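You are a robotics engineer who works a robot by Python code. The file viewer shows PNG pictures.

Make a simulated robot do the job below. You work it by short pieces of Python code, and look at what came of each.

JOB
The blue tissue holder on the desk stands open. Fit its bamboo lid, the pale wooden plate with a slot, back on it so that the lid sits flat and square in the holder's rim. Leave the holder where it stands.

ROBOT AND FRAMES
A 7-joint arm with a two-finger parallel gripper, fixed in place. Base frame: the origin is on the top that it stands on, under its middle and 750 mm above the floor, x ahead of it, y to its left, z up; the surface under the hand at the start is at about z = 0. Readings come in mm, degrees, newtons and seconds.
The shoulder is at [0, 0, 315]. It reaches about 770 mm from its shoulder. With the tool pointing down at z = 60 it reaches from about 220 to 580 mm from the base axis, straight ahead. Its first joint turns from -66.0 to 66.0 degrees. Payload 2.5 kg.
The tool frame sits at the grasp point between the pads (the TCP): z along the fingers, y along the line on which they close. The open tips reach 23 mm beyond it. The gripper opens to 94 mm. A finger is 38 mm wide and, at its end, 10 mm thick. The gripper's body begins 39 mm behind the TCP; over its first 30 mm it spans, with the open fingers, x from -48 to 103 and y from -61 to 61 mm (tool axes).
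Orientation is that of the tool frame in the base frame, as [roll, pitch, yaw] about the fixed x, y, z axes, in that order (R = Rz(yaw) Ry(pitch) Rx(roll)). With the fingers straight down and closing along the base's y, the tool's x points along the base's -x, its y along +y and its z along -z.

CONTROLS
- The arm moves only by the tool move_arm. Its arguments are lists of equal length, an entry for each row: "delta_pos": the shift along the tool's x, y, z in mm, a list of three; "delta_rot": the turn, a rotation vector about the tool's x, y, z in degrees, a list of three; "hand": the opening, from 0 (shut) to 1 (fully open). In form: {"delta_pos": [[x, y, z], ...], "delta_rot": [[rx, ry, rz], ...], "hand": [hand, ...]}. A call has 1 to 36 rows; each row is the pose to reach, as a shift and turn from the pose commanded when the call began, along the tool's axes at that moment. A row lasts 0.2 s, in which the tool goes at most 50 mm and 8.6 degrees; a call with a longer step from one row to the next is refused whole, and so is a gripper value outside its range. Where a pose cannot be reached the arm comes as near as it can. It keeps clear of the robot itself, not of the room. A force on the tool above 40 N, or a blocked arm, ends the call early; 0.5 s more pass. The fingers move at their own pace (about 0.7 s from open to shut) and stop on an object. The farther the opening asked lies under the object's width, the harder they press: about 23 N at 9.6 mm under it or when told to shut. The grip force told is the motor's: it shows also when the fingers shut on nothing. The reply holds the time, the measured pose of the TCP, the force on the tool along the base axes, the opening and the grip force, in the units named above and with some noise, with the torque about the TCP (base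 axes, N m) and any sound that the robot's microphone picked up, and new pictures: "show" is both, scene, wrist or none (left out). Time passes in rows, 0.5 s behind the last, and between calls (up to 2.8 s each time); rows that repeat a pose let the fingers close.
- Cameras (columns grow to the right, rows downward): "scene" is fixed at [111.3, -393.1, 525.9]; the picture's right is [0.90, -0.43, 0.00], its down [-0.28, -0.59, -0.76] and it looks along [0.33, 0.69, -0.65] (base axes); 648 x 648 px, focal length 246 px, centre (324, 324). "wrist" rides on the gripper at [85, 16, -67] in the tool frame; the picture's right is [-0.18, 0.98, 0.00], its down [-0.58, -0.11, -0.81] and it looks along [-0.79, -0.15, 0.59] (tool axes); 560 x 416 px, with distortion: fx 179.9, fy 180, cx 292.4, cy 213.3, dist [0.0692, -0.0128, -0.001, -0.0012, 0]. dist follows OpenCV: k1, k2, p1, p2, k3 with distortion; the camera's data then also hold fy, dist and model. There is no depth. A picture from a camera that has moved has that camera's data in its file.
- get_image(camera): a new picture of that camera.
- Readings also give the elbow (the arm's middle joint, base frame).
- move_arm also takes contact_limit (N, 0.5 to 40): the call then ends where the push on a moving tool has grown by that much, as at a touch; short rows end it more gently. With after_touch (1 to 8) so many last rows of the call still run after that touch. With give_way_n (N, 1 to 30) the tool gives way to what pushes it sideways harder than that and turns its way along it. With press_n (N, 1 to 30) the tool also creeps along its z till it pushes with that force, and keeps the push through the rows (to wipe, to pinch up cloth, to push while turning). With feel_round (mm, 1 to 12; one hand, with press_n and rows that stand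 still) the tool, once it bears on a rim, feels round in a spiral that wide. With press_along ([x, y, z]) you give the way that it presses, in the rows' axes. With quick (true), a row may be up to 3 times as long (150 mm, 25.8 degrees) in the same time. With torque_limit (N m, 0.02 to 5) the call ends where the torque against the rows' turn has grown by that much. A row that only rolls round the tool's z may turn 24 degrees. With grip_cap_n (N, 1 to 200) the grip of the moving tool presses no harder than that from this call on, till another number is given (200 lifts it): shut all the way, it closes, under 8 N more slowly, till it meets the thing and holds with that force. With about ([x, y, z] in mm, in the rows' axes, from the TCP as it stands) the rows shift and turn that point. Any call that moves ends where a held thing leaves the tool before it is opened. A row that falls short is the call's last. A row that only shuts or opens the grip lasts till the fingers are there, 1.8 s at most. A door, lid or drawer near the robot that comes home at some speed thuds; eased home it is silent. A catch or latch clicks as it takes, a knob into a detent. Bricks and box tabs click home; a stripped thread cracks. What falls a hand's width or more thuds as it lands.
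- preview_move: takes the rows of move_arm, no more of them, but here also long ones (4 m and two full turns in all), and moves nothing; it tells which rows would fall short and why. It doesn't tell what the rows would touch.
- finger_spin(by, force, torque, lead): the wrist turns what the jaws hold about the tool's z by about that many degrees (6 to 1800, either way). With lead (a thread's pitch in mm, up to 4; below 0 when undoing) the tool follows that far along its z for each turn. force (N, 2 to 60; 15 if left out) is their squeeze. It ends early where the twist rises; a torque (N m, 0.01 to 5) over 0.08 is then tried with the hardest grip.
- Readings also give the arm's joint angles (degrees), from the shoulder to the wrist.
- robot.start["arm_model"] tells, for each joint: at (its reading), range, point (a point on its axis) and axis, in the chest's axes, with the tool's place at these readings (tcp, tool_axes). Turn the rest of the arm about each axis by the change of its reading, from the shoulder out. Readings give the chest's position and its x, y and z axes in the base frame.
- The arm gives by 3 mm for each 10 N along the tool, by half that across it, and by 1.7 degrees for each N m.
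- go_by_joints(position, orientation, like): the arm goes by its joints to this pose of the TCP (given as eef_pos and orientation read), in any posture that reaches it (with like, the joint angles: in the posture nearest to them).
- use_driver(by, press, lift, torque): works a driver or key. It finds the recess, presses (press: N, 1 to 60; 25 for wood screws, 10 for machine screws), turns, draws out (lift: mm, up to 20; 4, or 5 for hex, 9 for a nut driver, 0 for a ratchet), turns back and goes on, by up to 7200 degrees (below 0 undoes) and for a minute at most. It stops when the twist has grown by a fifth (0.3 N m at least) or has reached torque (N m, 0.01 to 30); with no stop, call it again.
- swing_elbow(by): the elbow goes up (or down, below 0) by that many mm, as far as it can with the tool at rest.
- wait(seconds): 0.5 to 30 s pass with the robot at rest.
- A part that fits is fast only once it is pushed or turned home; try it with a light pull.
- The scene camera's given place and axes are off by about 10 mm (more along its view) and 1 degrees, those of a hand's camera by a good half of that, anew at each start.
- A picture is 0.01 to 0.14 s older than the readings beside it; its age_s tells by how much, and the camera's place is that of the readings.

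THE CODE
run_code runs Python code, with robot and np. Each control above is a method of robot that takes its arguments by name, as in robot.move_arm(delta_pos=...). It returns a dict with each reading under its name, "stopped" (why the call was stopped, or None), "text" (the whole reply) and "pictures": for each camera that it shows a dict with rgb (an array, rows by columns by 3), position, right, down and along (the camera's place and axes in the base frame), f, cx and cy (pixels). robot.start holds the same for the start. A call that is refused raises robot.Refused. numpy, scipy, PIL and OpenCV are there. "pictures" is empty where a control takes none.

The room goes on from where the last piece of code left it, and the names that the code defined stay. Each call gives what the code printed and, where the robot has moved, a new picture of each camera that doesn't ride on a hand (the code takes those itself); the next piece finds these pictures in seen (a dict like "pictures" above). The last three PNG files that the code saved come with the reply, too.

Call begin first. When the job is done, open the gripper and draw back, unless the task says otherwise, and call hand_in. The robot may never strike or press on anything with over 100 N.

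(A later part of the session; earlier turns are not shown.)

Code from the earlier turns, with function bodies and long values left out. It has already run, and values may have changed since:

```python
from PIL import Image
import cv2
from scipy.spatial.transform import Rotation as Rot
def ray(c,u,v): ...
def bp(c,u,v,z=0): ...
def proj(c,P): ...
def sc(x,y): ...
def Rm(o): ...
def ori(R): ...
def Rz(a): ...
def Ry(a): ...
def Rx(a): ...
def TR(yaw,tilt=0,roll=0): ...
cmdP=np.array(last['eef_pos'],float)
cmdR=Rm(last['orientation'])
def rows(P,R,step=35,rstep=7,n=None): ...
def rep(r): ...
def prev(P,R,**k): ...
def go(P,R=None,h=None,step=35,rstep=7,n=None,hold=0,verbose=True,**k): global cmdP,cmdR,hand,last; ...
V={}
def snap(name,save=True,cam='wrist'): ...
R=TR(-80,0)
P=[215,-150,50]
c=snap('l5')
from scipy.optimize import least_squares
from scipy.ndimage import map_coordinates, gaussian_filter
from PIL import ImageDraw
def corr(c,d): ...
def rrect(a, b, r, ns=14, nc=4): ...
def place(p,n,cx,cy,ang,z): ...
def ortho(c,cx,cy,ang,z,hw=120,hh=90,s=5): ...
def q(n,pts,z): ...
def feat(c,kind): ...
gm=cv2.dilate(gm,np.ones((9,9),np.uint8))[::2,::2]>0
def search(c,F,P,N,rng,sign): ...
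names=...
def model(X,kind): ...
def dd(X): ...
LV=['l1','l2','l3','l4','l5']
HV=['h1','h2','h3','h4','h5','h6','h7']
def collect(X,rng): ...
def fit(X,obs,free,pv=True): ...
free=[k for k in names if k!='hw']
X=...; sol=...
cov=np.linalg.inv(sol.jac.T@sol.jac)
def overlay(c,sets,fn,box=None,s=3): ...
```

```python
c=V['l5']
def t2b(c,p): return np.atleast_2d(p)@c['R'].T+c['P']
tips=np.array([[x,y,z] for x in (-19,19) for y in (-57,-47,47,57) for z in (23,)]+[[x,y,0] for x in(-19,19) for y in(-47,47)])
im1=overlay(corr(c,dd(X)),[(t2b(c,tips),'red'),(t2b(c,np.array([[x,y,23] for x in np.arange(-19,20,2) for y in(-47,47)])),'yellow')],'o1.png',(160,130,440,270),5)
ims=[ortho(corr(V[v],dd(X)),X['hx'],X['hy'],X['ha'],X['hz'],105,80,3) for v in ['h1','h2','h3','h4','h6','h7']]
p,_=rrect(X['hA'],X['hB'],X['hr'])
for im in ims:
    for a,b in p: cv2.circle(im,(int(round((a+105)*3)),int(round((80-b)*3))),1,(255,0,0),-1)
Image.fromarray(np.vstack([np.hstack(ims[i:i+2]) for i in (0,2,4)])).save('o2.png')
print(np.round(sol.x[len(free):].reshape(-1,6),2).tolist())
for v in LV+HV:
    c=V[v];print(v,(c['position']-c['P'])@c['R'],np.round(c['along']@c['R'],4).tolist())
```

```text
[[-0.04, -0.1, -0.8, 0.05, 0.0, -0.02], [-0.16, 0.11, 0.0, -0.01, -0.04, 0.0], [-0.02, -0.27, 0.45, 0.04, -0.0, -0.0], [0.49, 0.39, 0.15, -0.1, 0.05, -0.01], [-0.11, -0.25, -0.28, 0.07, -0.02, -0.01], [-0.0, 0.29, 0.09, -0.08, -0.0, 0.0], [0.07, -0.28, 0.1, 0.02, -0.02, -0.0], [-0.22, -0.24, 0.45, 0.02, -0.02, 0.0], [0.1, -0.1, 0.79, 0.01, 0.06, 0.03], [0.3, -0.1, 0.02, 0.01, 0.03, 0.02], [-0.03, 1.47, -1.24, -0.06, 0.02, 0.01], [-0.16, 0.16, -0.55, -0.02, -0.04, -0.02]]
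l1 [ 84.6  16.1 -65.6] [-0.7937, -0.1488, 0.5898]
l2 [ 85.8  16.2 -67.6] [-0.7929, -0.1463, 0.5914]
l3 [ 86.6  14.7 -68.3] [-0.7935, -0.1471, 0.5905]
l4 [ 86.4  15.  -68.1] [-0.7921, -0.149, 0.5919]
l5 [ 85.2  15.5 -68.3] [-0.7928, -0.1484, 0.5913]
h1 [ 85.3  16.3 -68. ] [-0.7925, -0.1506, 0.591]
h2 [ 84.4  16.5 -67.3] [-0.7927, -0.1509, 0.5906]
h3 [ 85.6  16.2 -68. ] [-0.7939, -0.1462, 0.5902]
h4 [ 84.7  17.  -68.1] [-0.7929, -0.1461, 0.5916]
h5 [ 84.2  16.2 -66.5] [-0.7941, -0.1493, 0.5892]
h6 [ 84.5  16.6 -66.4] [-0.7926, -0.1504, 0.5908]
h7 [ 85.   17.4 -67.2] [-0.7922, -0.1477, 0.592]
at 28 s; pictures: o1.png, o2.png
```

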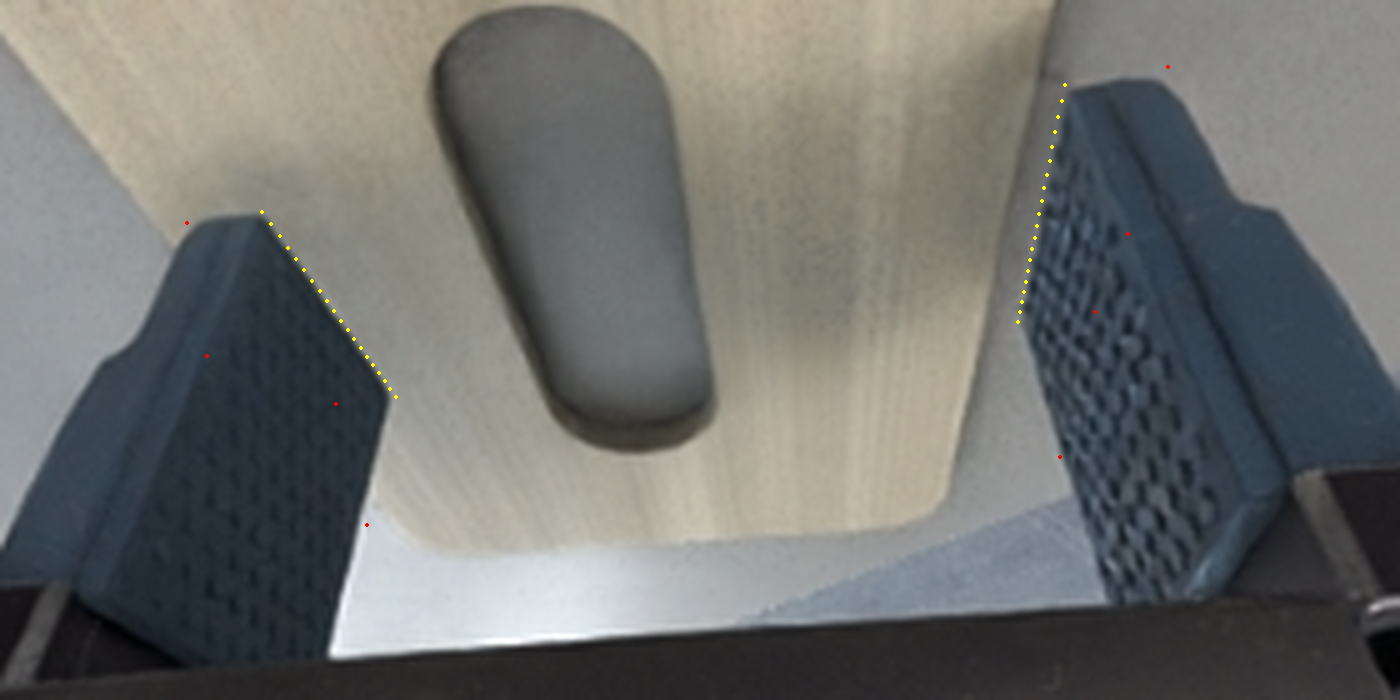

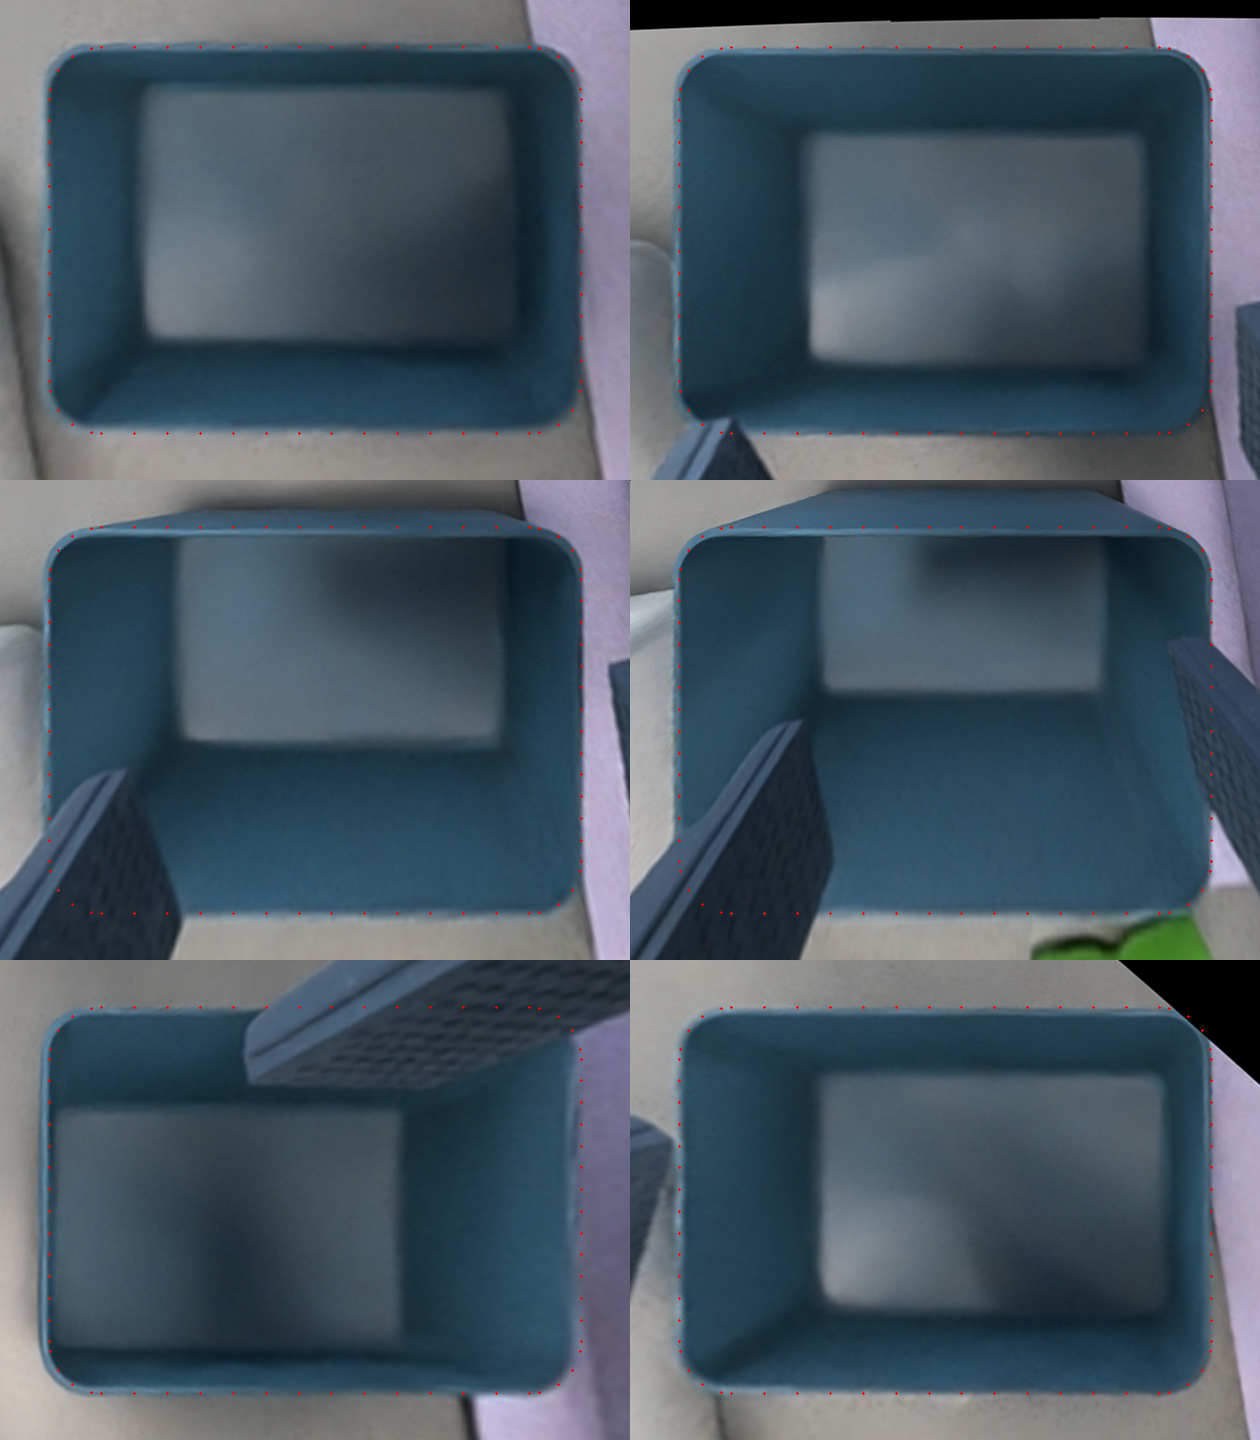

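```python
def feat(c,kind):
    im=c['rgb'].astype(float)
    if kind=='lid': f=im[...,0]-im[...,2]
    elif kind=='blue': f=im[...,1]-im[...,0]
    else: f=im.mean(2)
    return gaussian_filter(f,0.6)
def collect(X,rng):
    obs=[]
    for v in LV+HV:
        c=corr(V[v],dd(X))
        for kind in (['lo','ls'] if v in LV else ['ho','hi']):
            P,N=model(X,kind)
            dv=c['position']-P;dv/=np.linalg.norm(dv,axis=1)[:,None];fa=(dv*N).sum(1)
            if kind in('lo','ls'): F=feat(c,'lid');sg=-1;use=fa<0.05
            elif kind=='ho': F=feat(c,'blue');sg=-1;use=fa<0.03
            else: F=feat(c,'lum');sg=-1;use=fa<0.15
            o,nn,ok=search(c,F,P,N,rng,sg)
            obs.append((v,kind,o,nn,ok&use))
    return obs
X.update(hA=90,hB=65,hw=2.5)
free=list(names)
for rng in (3,2.5,2):
    obs=collect(X,rng);X,sol=fit(X,obs,free)
print({k:round(float(v),2) for k,v in X.items()})
print(np.round(sol.x[len(free):].reshape(-1,6),2).tolist())
ims=[ortho(corr(V[v],dd(X)),X['hx'],X['hy'],X['ha'],X['hz'],105,80,3) for v in ['h1','h2','h3','h4','h6','h7']]
p,_=rrect(X['hA'],X['hB'],X['hr'])
for im in ims:
    for a,b in p: cv2.circle(im,(int(round((a+105)*3)),int(round((80-b)*3))),1,(255,0,0),-1)
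Image.fromarray(np.vstack([np.hstack(ims[i:i+2]) for i in (0,2,4)])).save('o2.png')
def tri(lst):
    A=np.zeros((3,3));b=np.zeros(3)
    for v,u,w in lst:
        o,d=ray(corr(V[v],dd(X)),u/2-.25,w/2-.25);M=np.eye(3)-np.outer(d,d);A+=M;b+=M@o
    return np.linalg.solve(A,b)
print('white corner',tri([('h1',352,240),('h2',180,180),('h3',190,315)]))
print('white far corner',tri([('h5',185,112),('h6',290,100)]))
```

```text
l1 lo 55 0.13; l1 ls 3 0.08; l2 lo 62 0.12; l2 ls 8 0.12; l3 lo 72 0.13; l3 ls 17 0.12; l4 lo 42 0.2; l4 ls 18 0.12; l5 lo 49 0.13; l5 ls 17 0.1; h1 ho 72 0.13; h1 hi 14 0.18; h2 ho 68 0.18; numpy/_core/fromnumeric.py:3860: RuntimeWarning: Mean of empty slice.
  return _methods._mean(a, axis=axis, dtype=dtype,
numpy/_core/_methods.py:144: RuntimeWarning: invalid value encountered in scalar divide
  ret = ret.dtype.type(ret / rcount)
h2 hi 0 nan; h3 ho 46 0.13; h3 hi 15 0.45; h4 ho 35 0.16; h4 hi 16 0.59; h5 ho 46 0.24; h5 hi 0 nan; h6 ho 45 0.14; h6 hi 33 0.34; h7 ho 63 0.21; h7 hi 13 3.01; 
l1 lo 55 0.11; l1 ls 5 0.07; l2 lo 62 0.14; l2 ls 8 0.15; l3 lo 72 0.12; l3 ls 17 0.1; l4 lo 42 0.2; l4 ls 18 0.14; l5 lo 49 0.15; l5 ls 17 0.1; h1 ho 72 0.13; h1 hi 14 0.21; h2 ho 68 0.19; h2 hi 0 nan; h3 ho 45 0.12; h3 hi 17 0.53; h4 ho 34 0.12; h4 hi 18 0.52; h5 ho 46 0.22; h5 hi 0 nan; h6 ho 45 0.14; h6 hi 33 0.22; h7 ho 63 0.2; h7 hi 10 0.15; 
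l1 lo 55 0.14; l1 ls 5 0.08; l2 lo 62 0.13; l2 ls 8 0.14; l3 lo 72 0.13; l3 ls 17 0.09; l4 lo 42 0.19; l4 ls 18 0.13; l5 lo 49 0.15; l5 ls 17 0.09; h1 ho 72 0.12; h1 hi 15 0.24; h2 ho 68 0.19; h2 hi 0 nan; h3 ho 45 0.13; h3 hi 17 0.51; h4 ho 34 0.15; h4 hi 18 0.53; h5 ho 46 0.22; h5 hi 0 nan; h6 ho 45 0.15; h6 hi 32 0.23; h7 ho 64 0.18; h7 hi 12 0.19; 
{'d0': 0.24, 'd1': -2.36, 'd2': 1.93, 'd3': -0.2, 'd4': -0.14, 'd5': -0.12, 'lx': 204.14, 'ly': -173.77, 'la': 97.6, 'lz': 7.53, 'lA': 89.55, 'lB': 64.59, 'lr': 16.19, 'sx': 0.62, 'sy': 0.08, 'sA': 48.2, 'sB': 16.41, 'hx': 264.63, 'hy': 354.78, 'ha': 125.63, 'hz': 86.82, 'hA': 89.73, 'hB': 64.66, 'hr': 16.25, 'hw': 2.42}
[[0.11, -0.03, -0.89, 0.04, 0.02, -0.0], [-0.12, 0.01, -0.11, 0.01, -0.03, -0.0], [-0.04, -0.35, 0.39, 0.05, -0.0, -0.0], [0.42, 0.38, 0.18, -0.1, 0.05, -0.01], [-0.04, -0.19, -0.06, 0.06, -0.01, -0.0], [-0.06, 0.34, 0.18, -0.08, -0.02, 0.01], [0.07, -0.08, -0.4, 0.04, 0.01, 0.01], [-0.2, -0.59, 0.38, 0.03, 0.0, -0.02], [-0.05, -0.25, 0.19, 0.0, 0.0, 0.0], [0.14, -0.06, 0.11, -0.02, 0.0, 0.03], [-0.0, 0.38, 0.02, -0.12, 0.01, -0.01], [-0.1, 0.48, -0.88, -0.02, -0.03, 0.0]]
white corner [346.  231.7 109.1]
white far corner [457.8 349.4 114.2]
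at 28 s; pictures: o2.png
```

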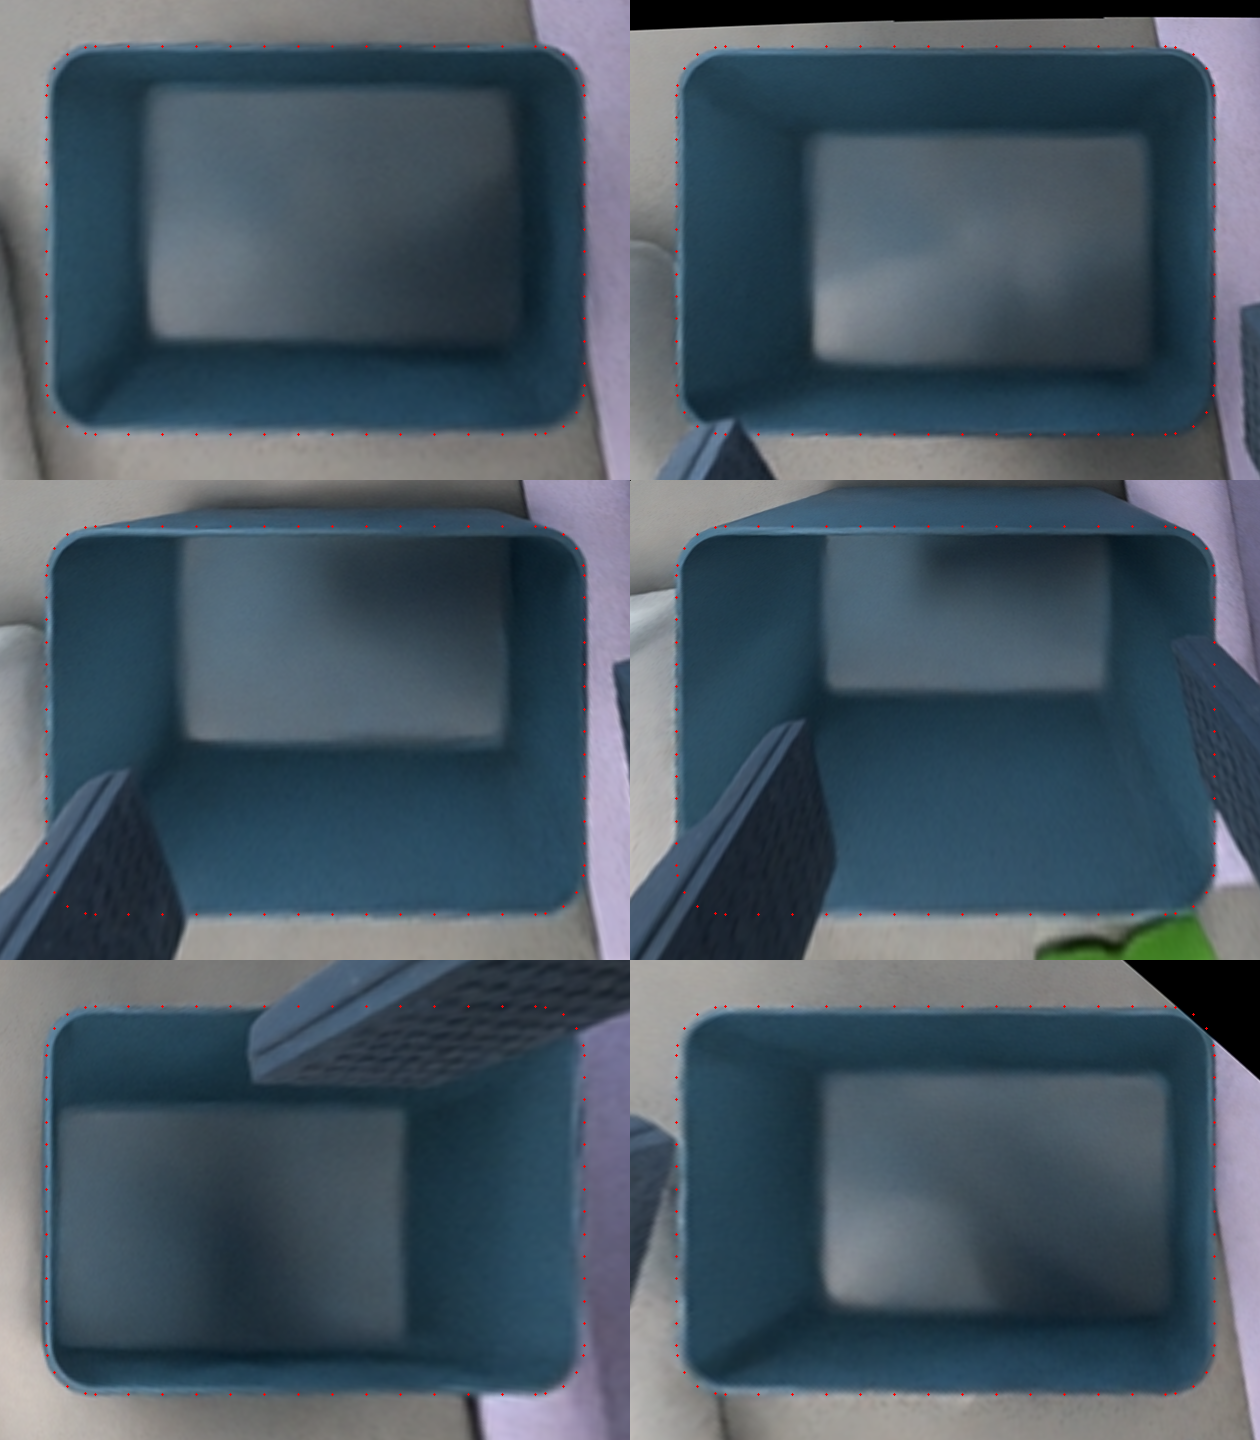

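```python
la=X['la'];ul=Rz(la)[:,0];ur=Rz(la-90)[:,0]
G=np.array([X['lx'],X['ly'],0])+ur*40.5
Rg=TR(la-180)
print(G)
go(G+[0,0,50],Rg,h=0.70,hold=3)
go(G+[0,0,38],Rg,hold=3)
last=robot.wait(seconds=0.5);rep(last)
c=snap('g0')
overlay(corr(c,dd(X)),[(model(X,'lo')[0],'red'),(model(X,'ls')[0],'red')],'g0.png',(0,0,450,280),3)
```

```text
[ 244.3 -168.4    0. ]
t 28.8 P [243.6, -169.6, 51.0] O [179.9, 0.0, 97.7] F [0.0, -0.7, 0.8] T [-0.01, 0.01, -0.01] w 66.0 g 0.0 J [25.9, 43.8, -9.6, 128.1, 39.1, 10.8, 11.0] stop None
t 29.7 P [244.2, -168.8, 37.5] O [179.8, -0.1, 97.6] F [-0.2, 0.0, 0.0] T [-0.01, -0.01, 0.0] w 66.0 g 0.0 J [27.8, 46.5, -7.1, 127.3, 39.8, 8.4, 10.1] stop None
t 30.2 P [244.2, -168.8, 37.6] O [179.9, -0.1, 97.6] F [0.1, 0.5, -1.2] T [-0.02, 0.02, 0.01] w 66.0 g 0.1 J [27.8, 46.4, -7.1, 127.3, 39.8, 8.4, 10.1] stop None
at 30 s; pictures: scene, g0.png
```

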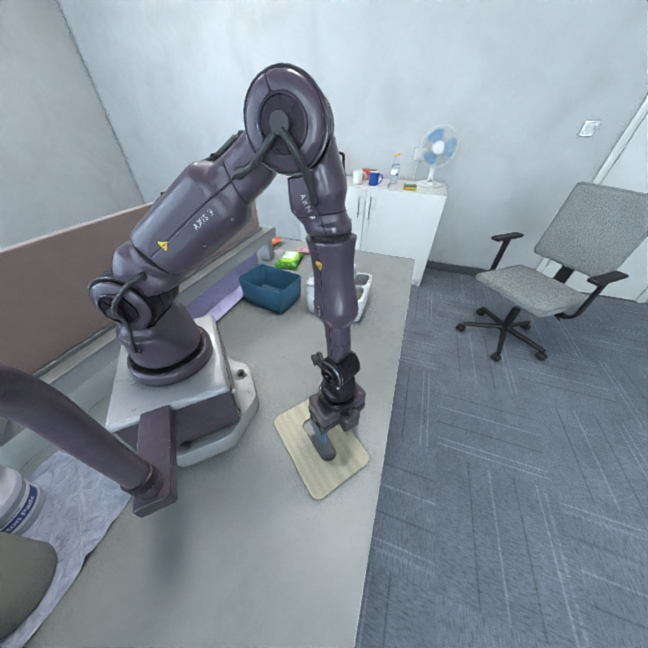

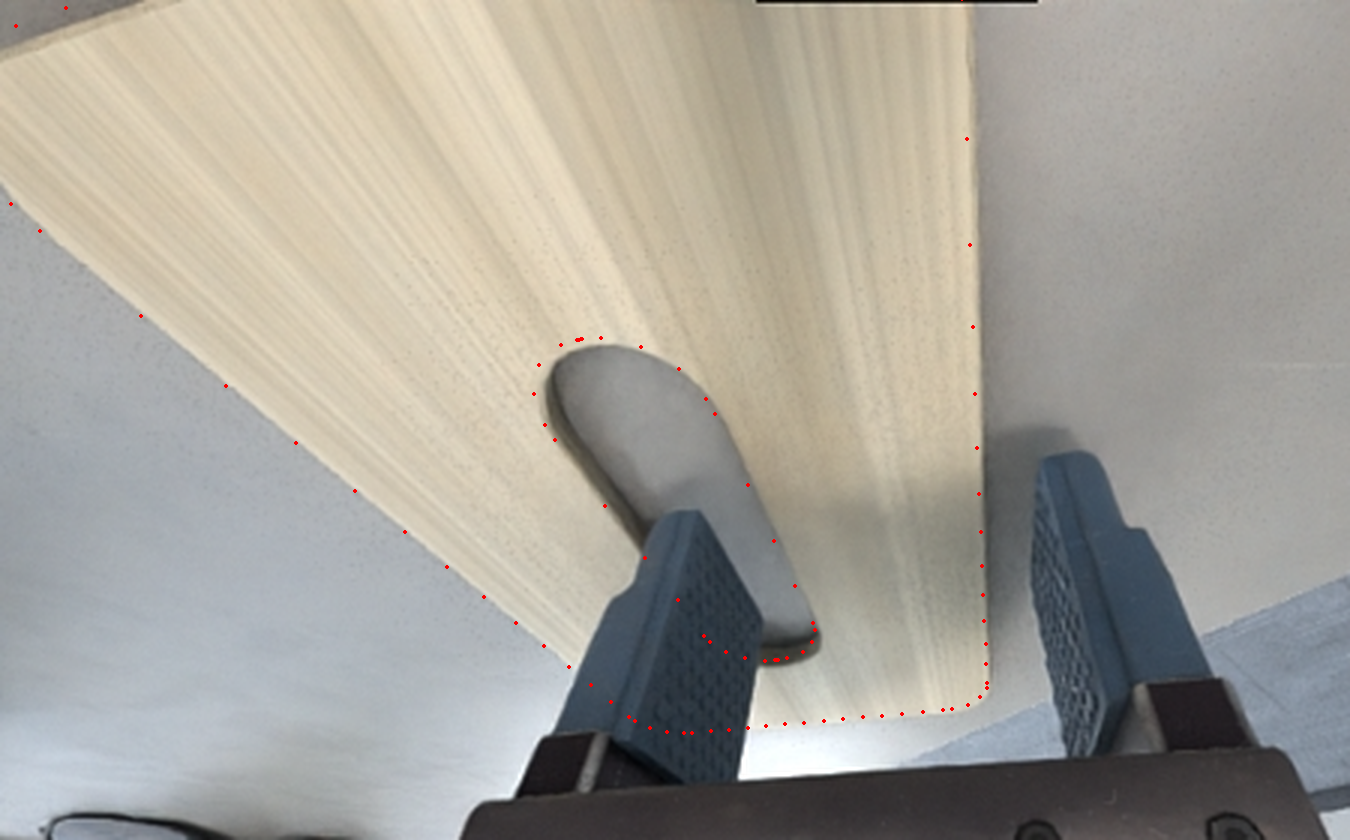

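```python
go(G+[0,0,29],Rg,n=3,contact_limit=4)
r=go(G+[0,0,19],Rg,n=12,contact_limit=3)
last=robot.wait(seconds=0.5);rep(last)
c=snap('g1')
```

```text
t 31.2 P [246.3, -168.0, 28.7] O [179.9, -0.1, 97.6] F [0.0, -0.6, -0.5] T [0.0, 0.02, -0.01] w 66.0 g 0.0 J [29.0, 48.1, -5.8, 126.7, 40.0, 7.0, 9.7] stop None
clock: 33.5
eef_pos: [245.2, -169.0, 23.0]
orientation: [179.9, -0.1, 97.6]
contact_force: [-0.8, 0.1, 0.0]
wrist_torque: [-0.01, 0.04, 0.01]
width: 66.0
gripper_force: 0.0
joint angles: [29.5, 49.3, -5.1, 126.0, 40.1, 6.3, 9.5]
elbow: [212.3, -126.1, 488.3]
joints allow a turn about the tool's z of: [190.0, -290.0]
chest position: [-0.0, 0.9, 315.5]
chest axes: [[1.0, 0.0, 0.0], [0.0, 1.0, 0.0], [0.0, 0.0, 1.0]]
stopped in row 9: the force on the tool changed by as much as was asked; the commanded pose now lies on the row's line, as far along as the tool got
t 34.0 P [245.2, -169.0, 23.0] O [179.9, -0.1, 97.6] F [0.2, 0.0, 0.8] T [0.0, -0.03, -0.03] w 66.0 g 0.1 J [29.5, 49.3, -5.1, 126.0, 40.1, 6.3, 9.5] stop None
at 34 s; pictures: scene, g1.png
```

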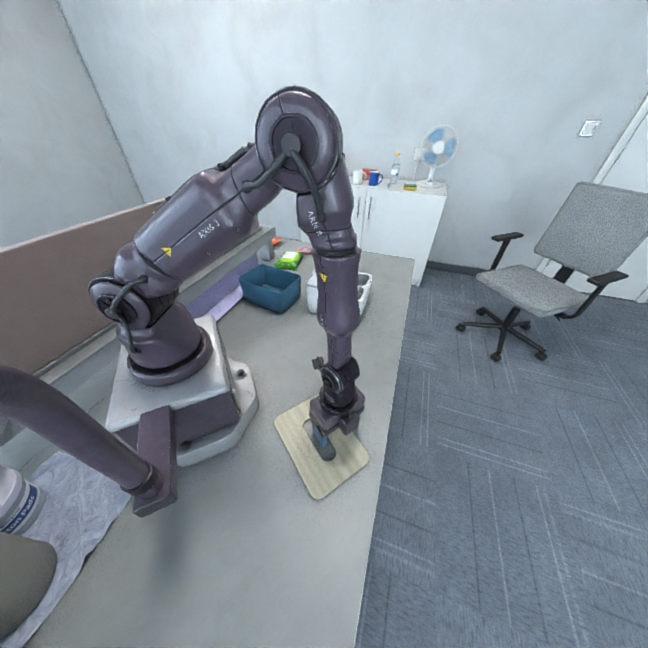

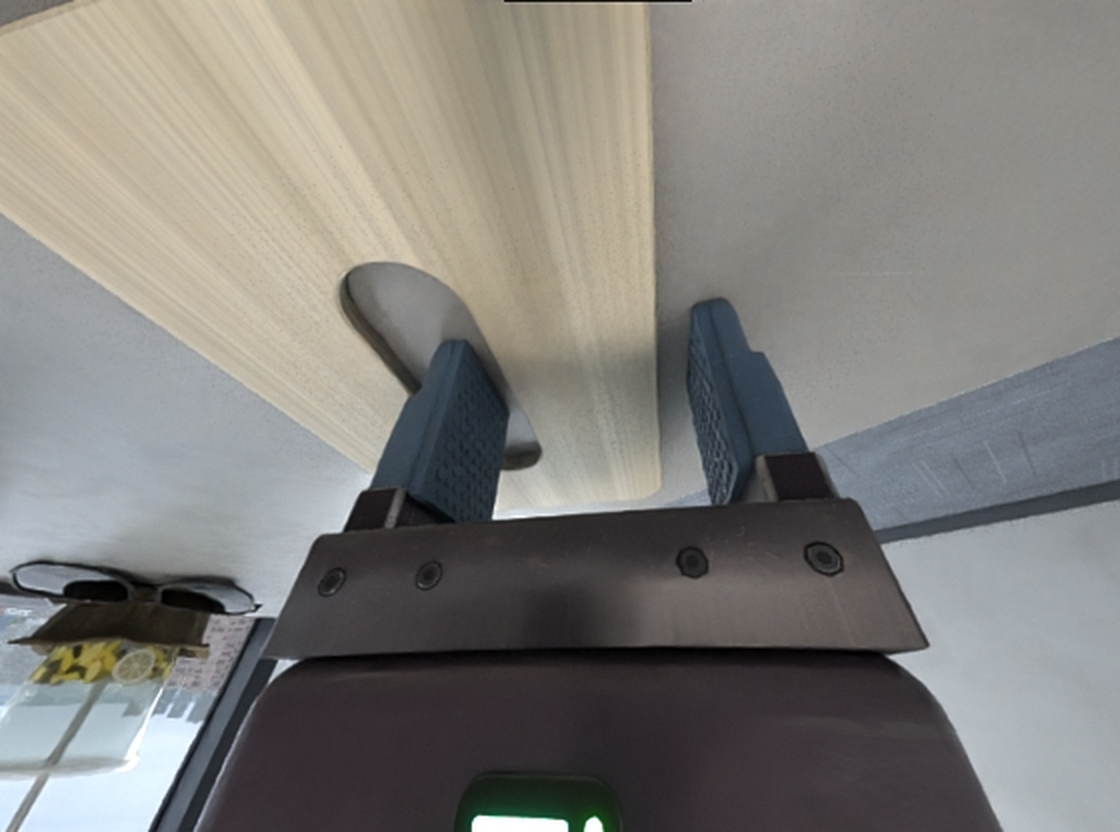

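```python
go(cmdP+[0,0,1.3],cmdR,hold=1)
go(cmdP,cmdR,h=0.57,hold=2)
go(cmdP,cmdR,h=0.50,hold=2)
go(cmdP,cmdR,h=0.0,hold=3)
c=snap('g2')
```

```text
t 34.5 P [246.1, -167.9, 24.2] O [179.9, -0.2, 97.8] F [-0.1, -0.3, -0.8] T [0.02, -0.03, -0.03] w 66.0 g 0.1 J [29.6, 49.1, -5.3, 126.1, 40.0, 6.4, 9.5] stop None
t 35.5 P [246.0, -167.9, 24.2] O [179.9, -0.2, 97.8] F [-1.3, 1.5, 0.1] T [-0.02, 0.02, 0.0] w 54.0 g 0.1 J [29.6, 49.1, -5.3, 126.1, 40.0, 6.4, 9.5] stop None
t 36.5 P [246.0, -167.9, 24.2] O [179.9, -0.2, 97.8] F [-0.4, 0.3, 0.8] T [0.0, 0.06, 0.0] w 48.4 g 3.4 J [29.6, 49.1, -5.3, 126.1, 40.0, 6.4, 9.5] stop None
t 37.7 P [245.9, -167.9, 24.2] O [180.0, -0.1, 97.6] F [-0.1, 0.5, 1.7] T [-0.03, -0.08, -0.04] w 47.8 g 21.9 J [29.5, 49.1, -5.3, 126.0, 40.0, 6.5, 9.5] stop None
at 38 s; pictures: scene, g2.png
```

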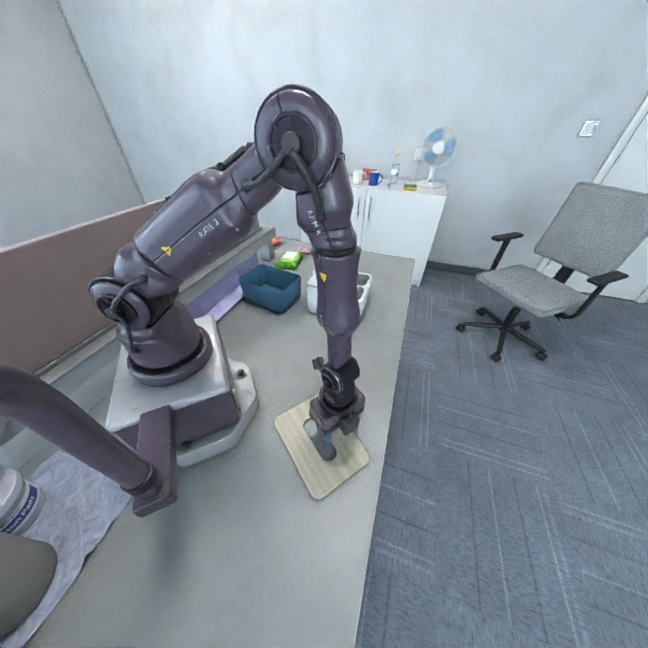

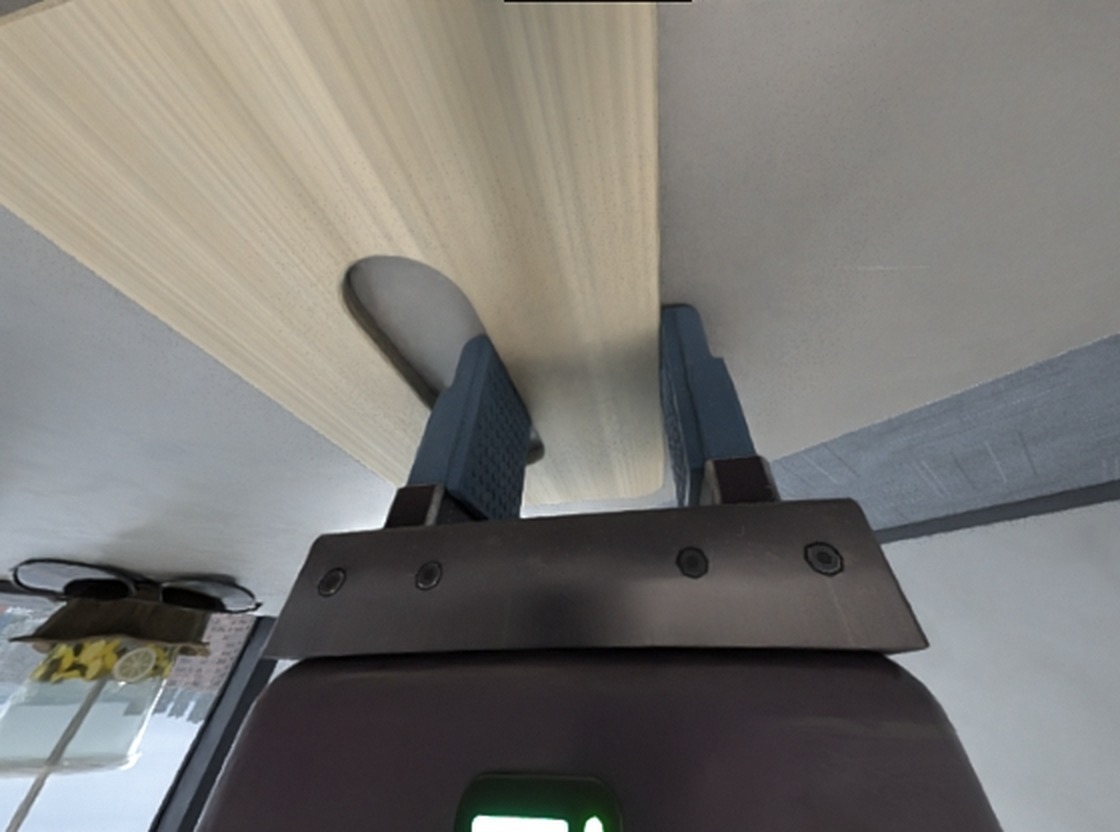

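```python
go(cmdP+[0,0,8],cmdR,n=4)
go(cmdP+[0,0,17],cmdR,n=4,hold=3)
c=snap('g3')
a=V['g2']['rgb'].astype(float).mean(2);b=c['rgb'].astype(float).mean(2)
Image.fromarray(np.dstack([a,b,b]).astype(np.uint8)).resize((1120,832),Image.LANCZOS).save('d.png')
```

```text
t 38.7 P [245.9, -168.1, 33.0] O [179.8, -0.1, 97.7] F [-0.1, 0.4, -1.2] T [-0.02, -0.06, -0.03] w 47.8 g 22.4 J [28.5, 47.5, -6.4, 126.7, 39.9, 7.7, 9.9] stop None
t 40.2 P [244.9, -167.7, 48.4] O [179.9, -0.1, 97.5] F [0.5, 0.6, -1.7] T [0.03, -0.07, 0.01] w 47.8 g 22.6 J [26.0, 44.1, -9.0, 128.2, 39.2, 10.3, 11.0] stop None
at 40 s; pictures: scene, g3.png, d.png
```

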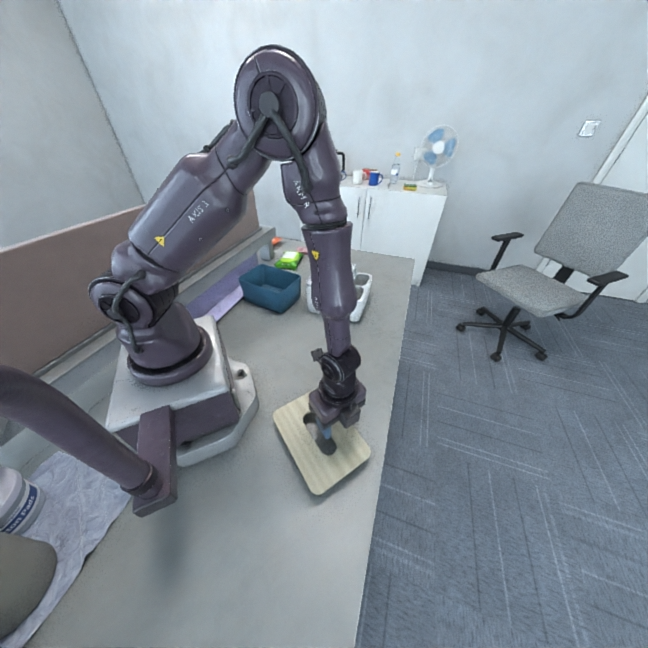

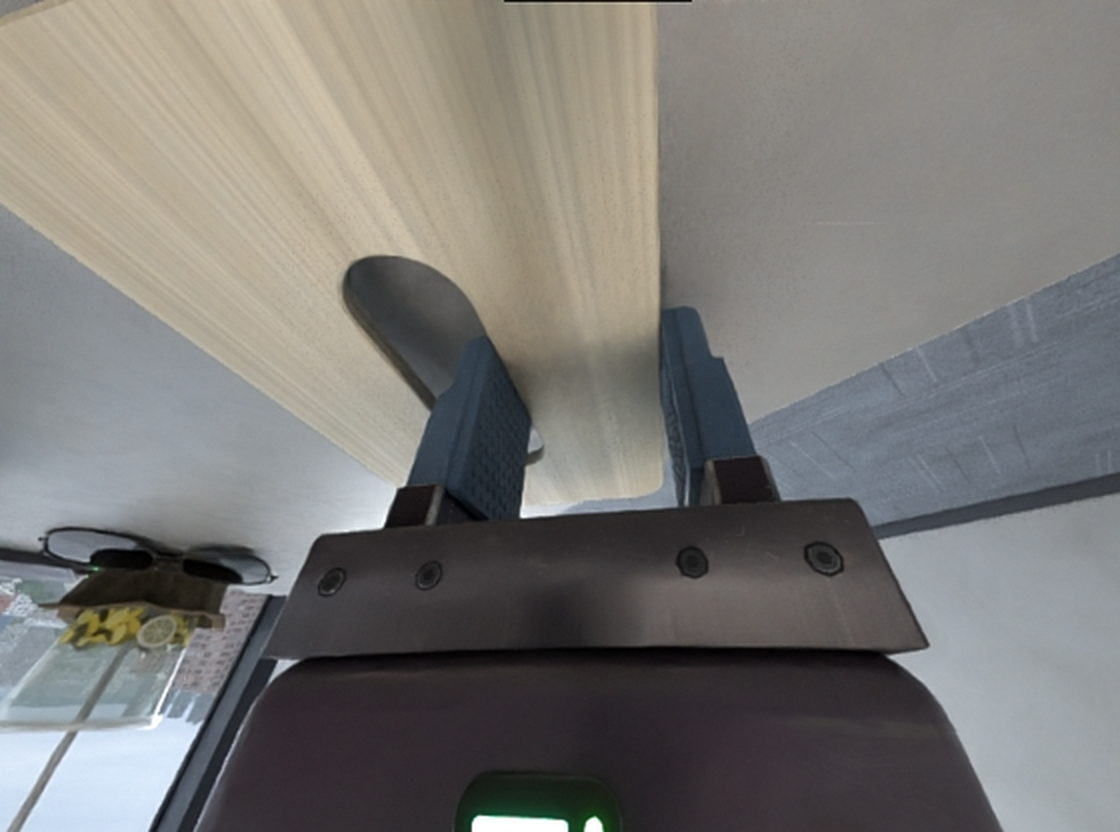

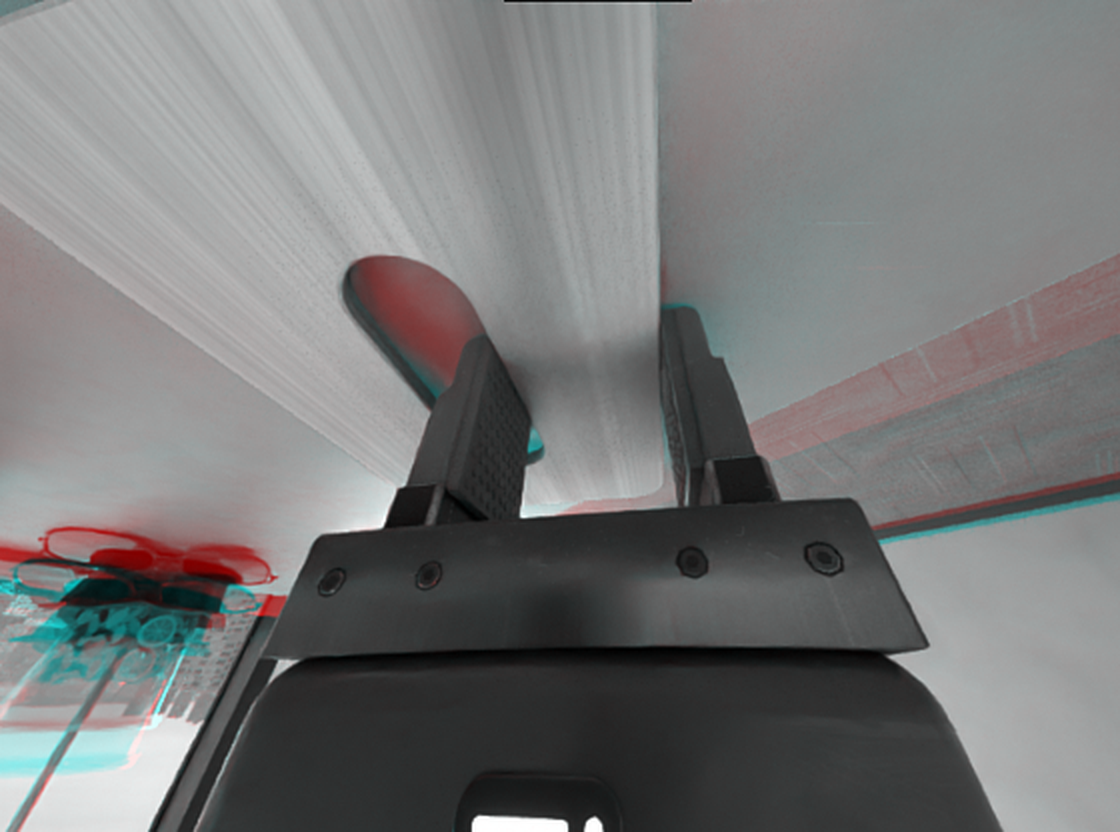

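```python
ha=X['ha'];uh=Rz(ha)[:,0];uf=Rz(ha-90)[:,0]
Rp=TR(ha-180)
H=np.array([X['hx'],X['hy'],0])+uf*40.5
print(H)
go([290,-160,130],Rg,step=15)
go([370,-40,205],TR(-75),step=20,rstep=3)
go([390,170,210],TR(-65),step=20,rstep=3)
prev(H+[0,0,205],Rp)
go(H+[0,0,205],Rp,step=20,rstep=3,hold=3)
c=snap('p0')
```

```text
[297.6 378.4   0. ]
t 42.0 P [289.6, -159.6, 130.3] O [-179.9, 0.3, 97.7] F [-0.2, -0.9, -0.1] T [0.01, -0.02, -0.06] w 47.8 g 22.1 J [5.5, 33.3, -26.4, 124.0, 29.9, 28.6, 27.6] stop None
t 44.3 P [369.1, -38.0, 204.2] O [179.9, 0.1, 104.9] F [-0.7, 0.0, -1.1] T [0.0, -0.04, -0.01] w 47.8 g 22.0 J [-19.9, 27.2, -30.9, 113.2, 19.5, 44.5, 52.8] stop None
t 47.0 P [390.2, 171.1, 210.2] O [-179.9, 0.3, 115.3] F [0.6, -0.2, -1.5] T [0.02, -0.04, -0.01] w 47.8 g 22.5 J [-42.2, 33.9, -24.2, 99.0, 16.7, 50.9, 75.7] stop None
every row is in reach
t 50.0 P [299.1, 378.9, 203.5] O [-179.8, 0.1, 125.5] F [-0.3, 0.0, -0.1] T [0.06, 0.0, 0.0] w 47.8 g 22.3 J [-53.3, 41.8, -2.3, 82.3, 1.8, 56.1, 105.2] stop None
at 50 s; pictures: scene, p0.png
```

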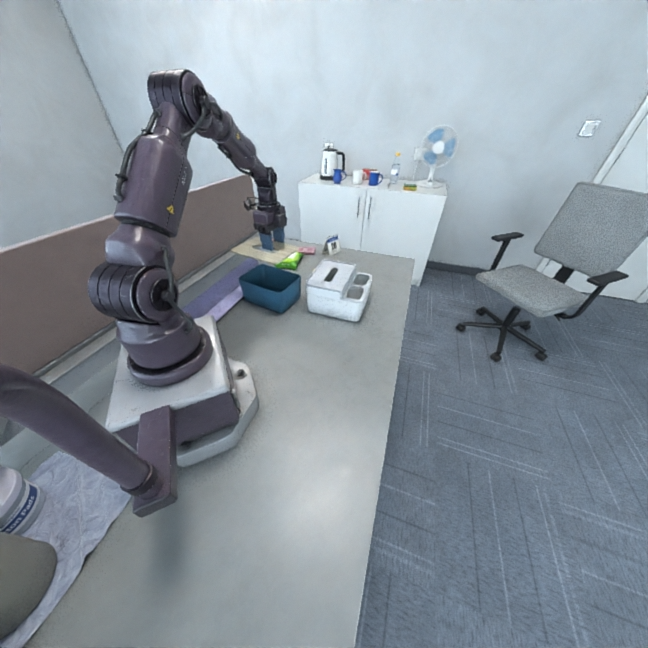

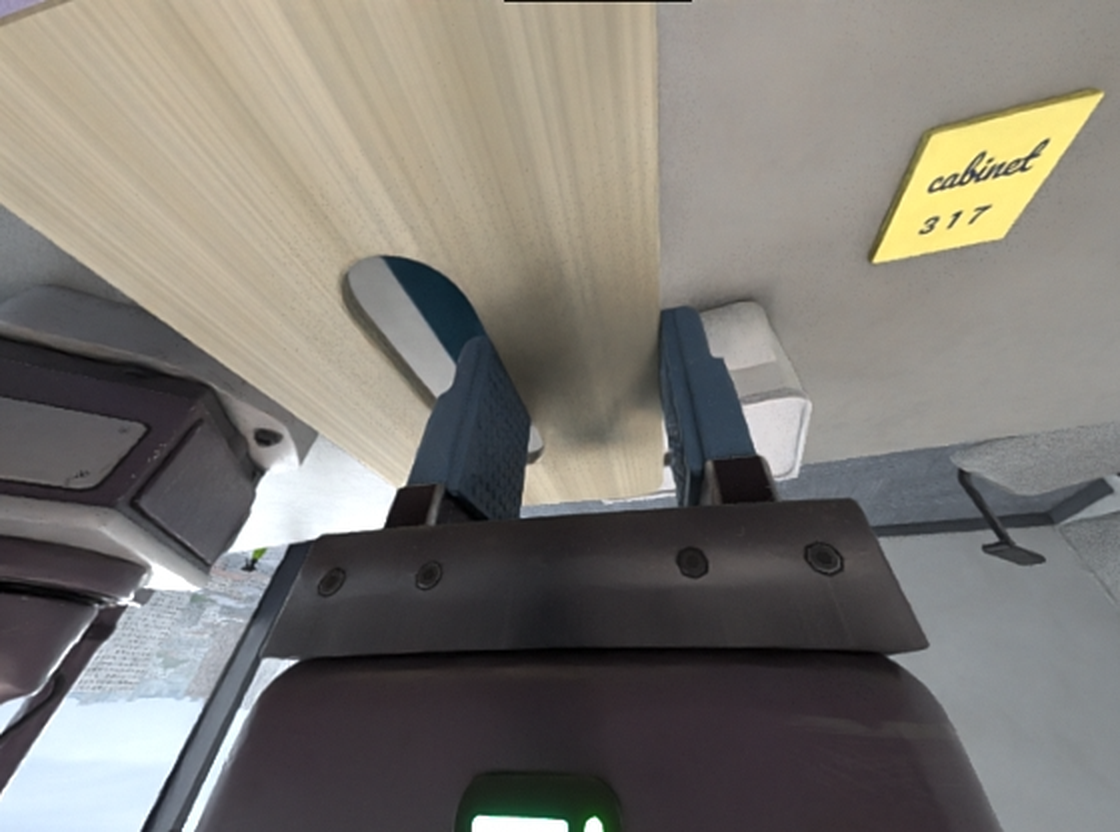

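```python
def plane(v,a,b):
    c=corr(V[v],dd(X));o,d1=ray(c,a[0]/2,a[1]/2);o,d2=ray(c,b[0]/2,b[1]/2);n=np.cross(d1,d2);n/=np.linalg.norm(n);return n,n@o
pl=[plane('h1',(890,0),(815,330)),plane('h2',(1003,0),(895,410)),plane('h3',(1090,10),(880,385)),plane('h7',(862,0),(1100,430))]
for x in (50,150,250):
    A=np.array([n[1:] for n,_ in pl]);b=np.array([d-n[0]*x for n,d in pl]);s_=np.linalg.lstsq(A,b,rcond=None);print(x,s_[0],s_[1])
```

```text
50 [329.5 138.1] [20.4]
150 [427.9 141.5] [5.6]
250 [526.4 144.9] [25.5]
at 50 s; pictures: none, as the robot has not moved
```

```python
go(H-uf*30-uh*6+[0,0,150],Rp,step=15,hold=1)
go(H-uf*30-uh*6+[0,0,124],Rp,step=6,hold=3,contact_limit=4)
last=robot.wait(seconds=0.5);rep(last)
c=snap('p1')
overlay(corr(c,dd(X)),[(model(X,'ho')[0],'red')],'o1.png',(0,0,450,280),3)
```

```text
t 51.5 P [276.6, 357.1, 148.7] O [-179.7, 0.1, 125.5] F [0.0, -0.7, -1.4] T [-0.01, -0.01, -0.04] w 47.8 g 22.2 J [-53.9, 43.0, -2.2, 93.0, 2.1, 44.3, 105.3] stop None
t 53.3 P [276.8, 358.5, 124.1] O [-179.8, 0.1, 125.5] F [-0.8, -0.7, -0.1] T [0.03, -0.01, -0.01] w 47.8 g 22.1 J [-53.8, 46.2, -2.2, 92.8, 2.3, 41.3, 105.2] stop None
t 53.8 P [276.8, 358.4, 124.2] O [-179.8, 0.1, 125.5] F [1.6, -0.3, -1.0] T [0.01, -0.02, 0.02] w 47.8 g 22.1 J [-53.8, 46.2, -2.2, 92.8, 2.3, 41.3, 105.2] stop None
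at 54 s; pictures: scene, p1.png, o1.png
```

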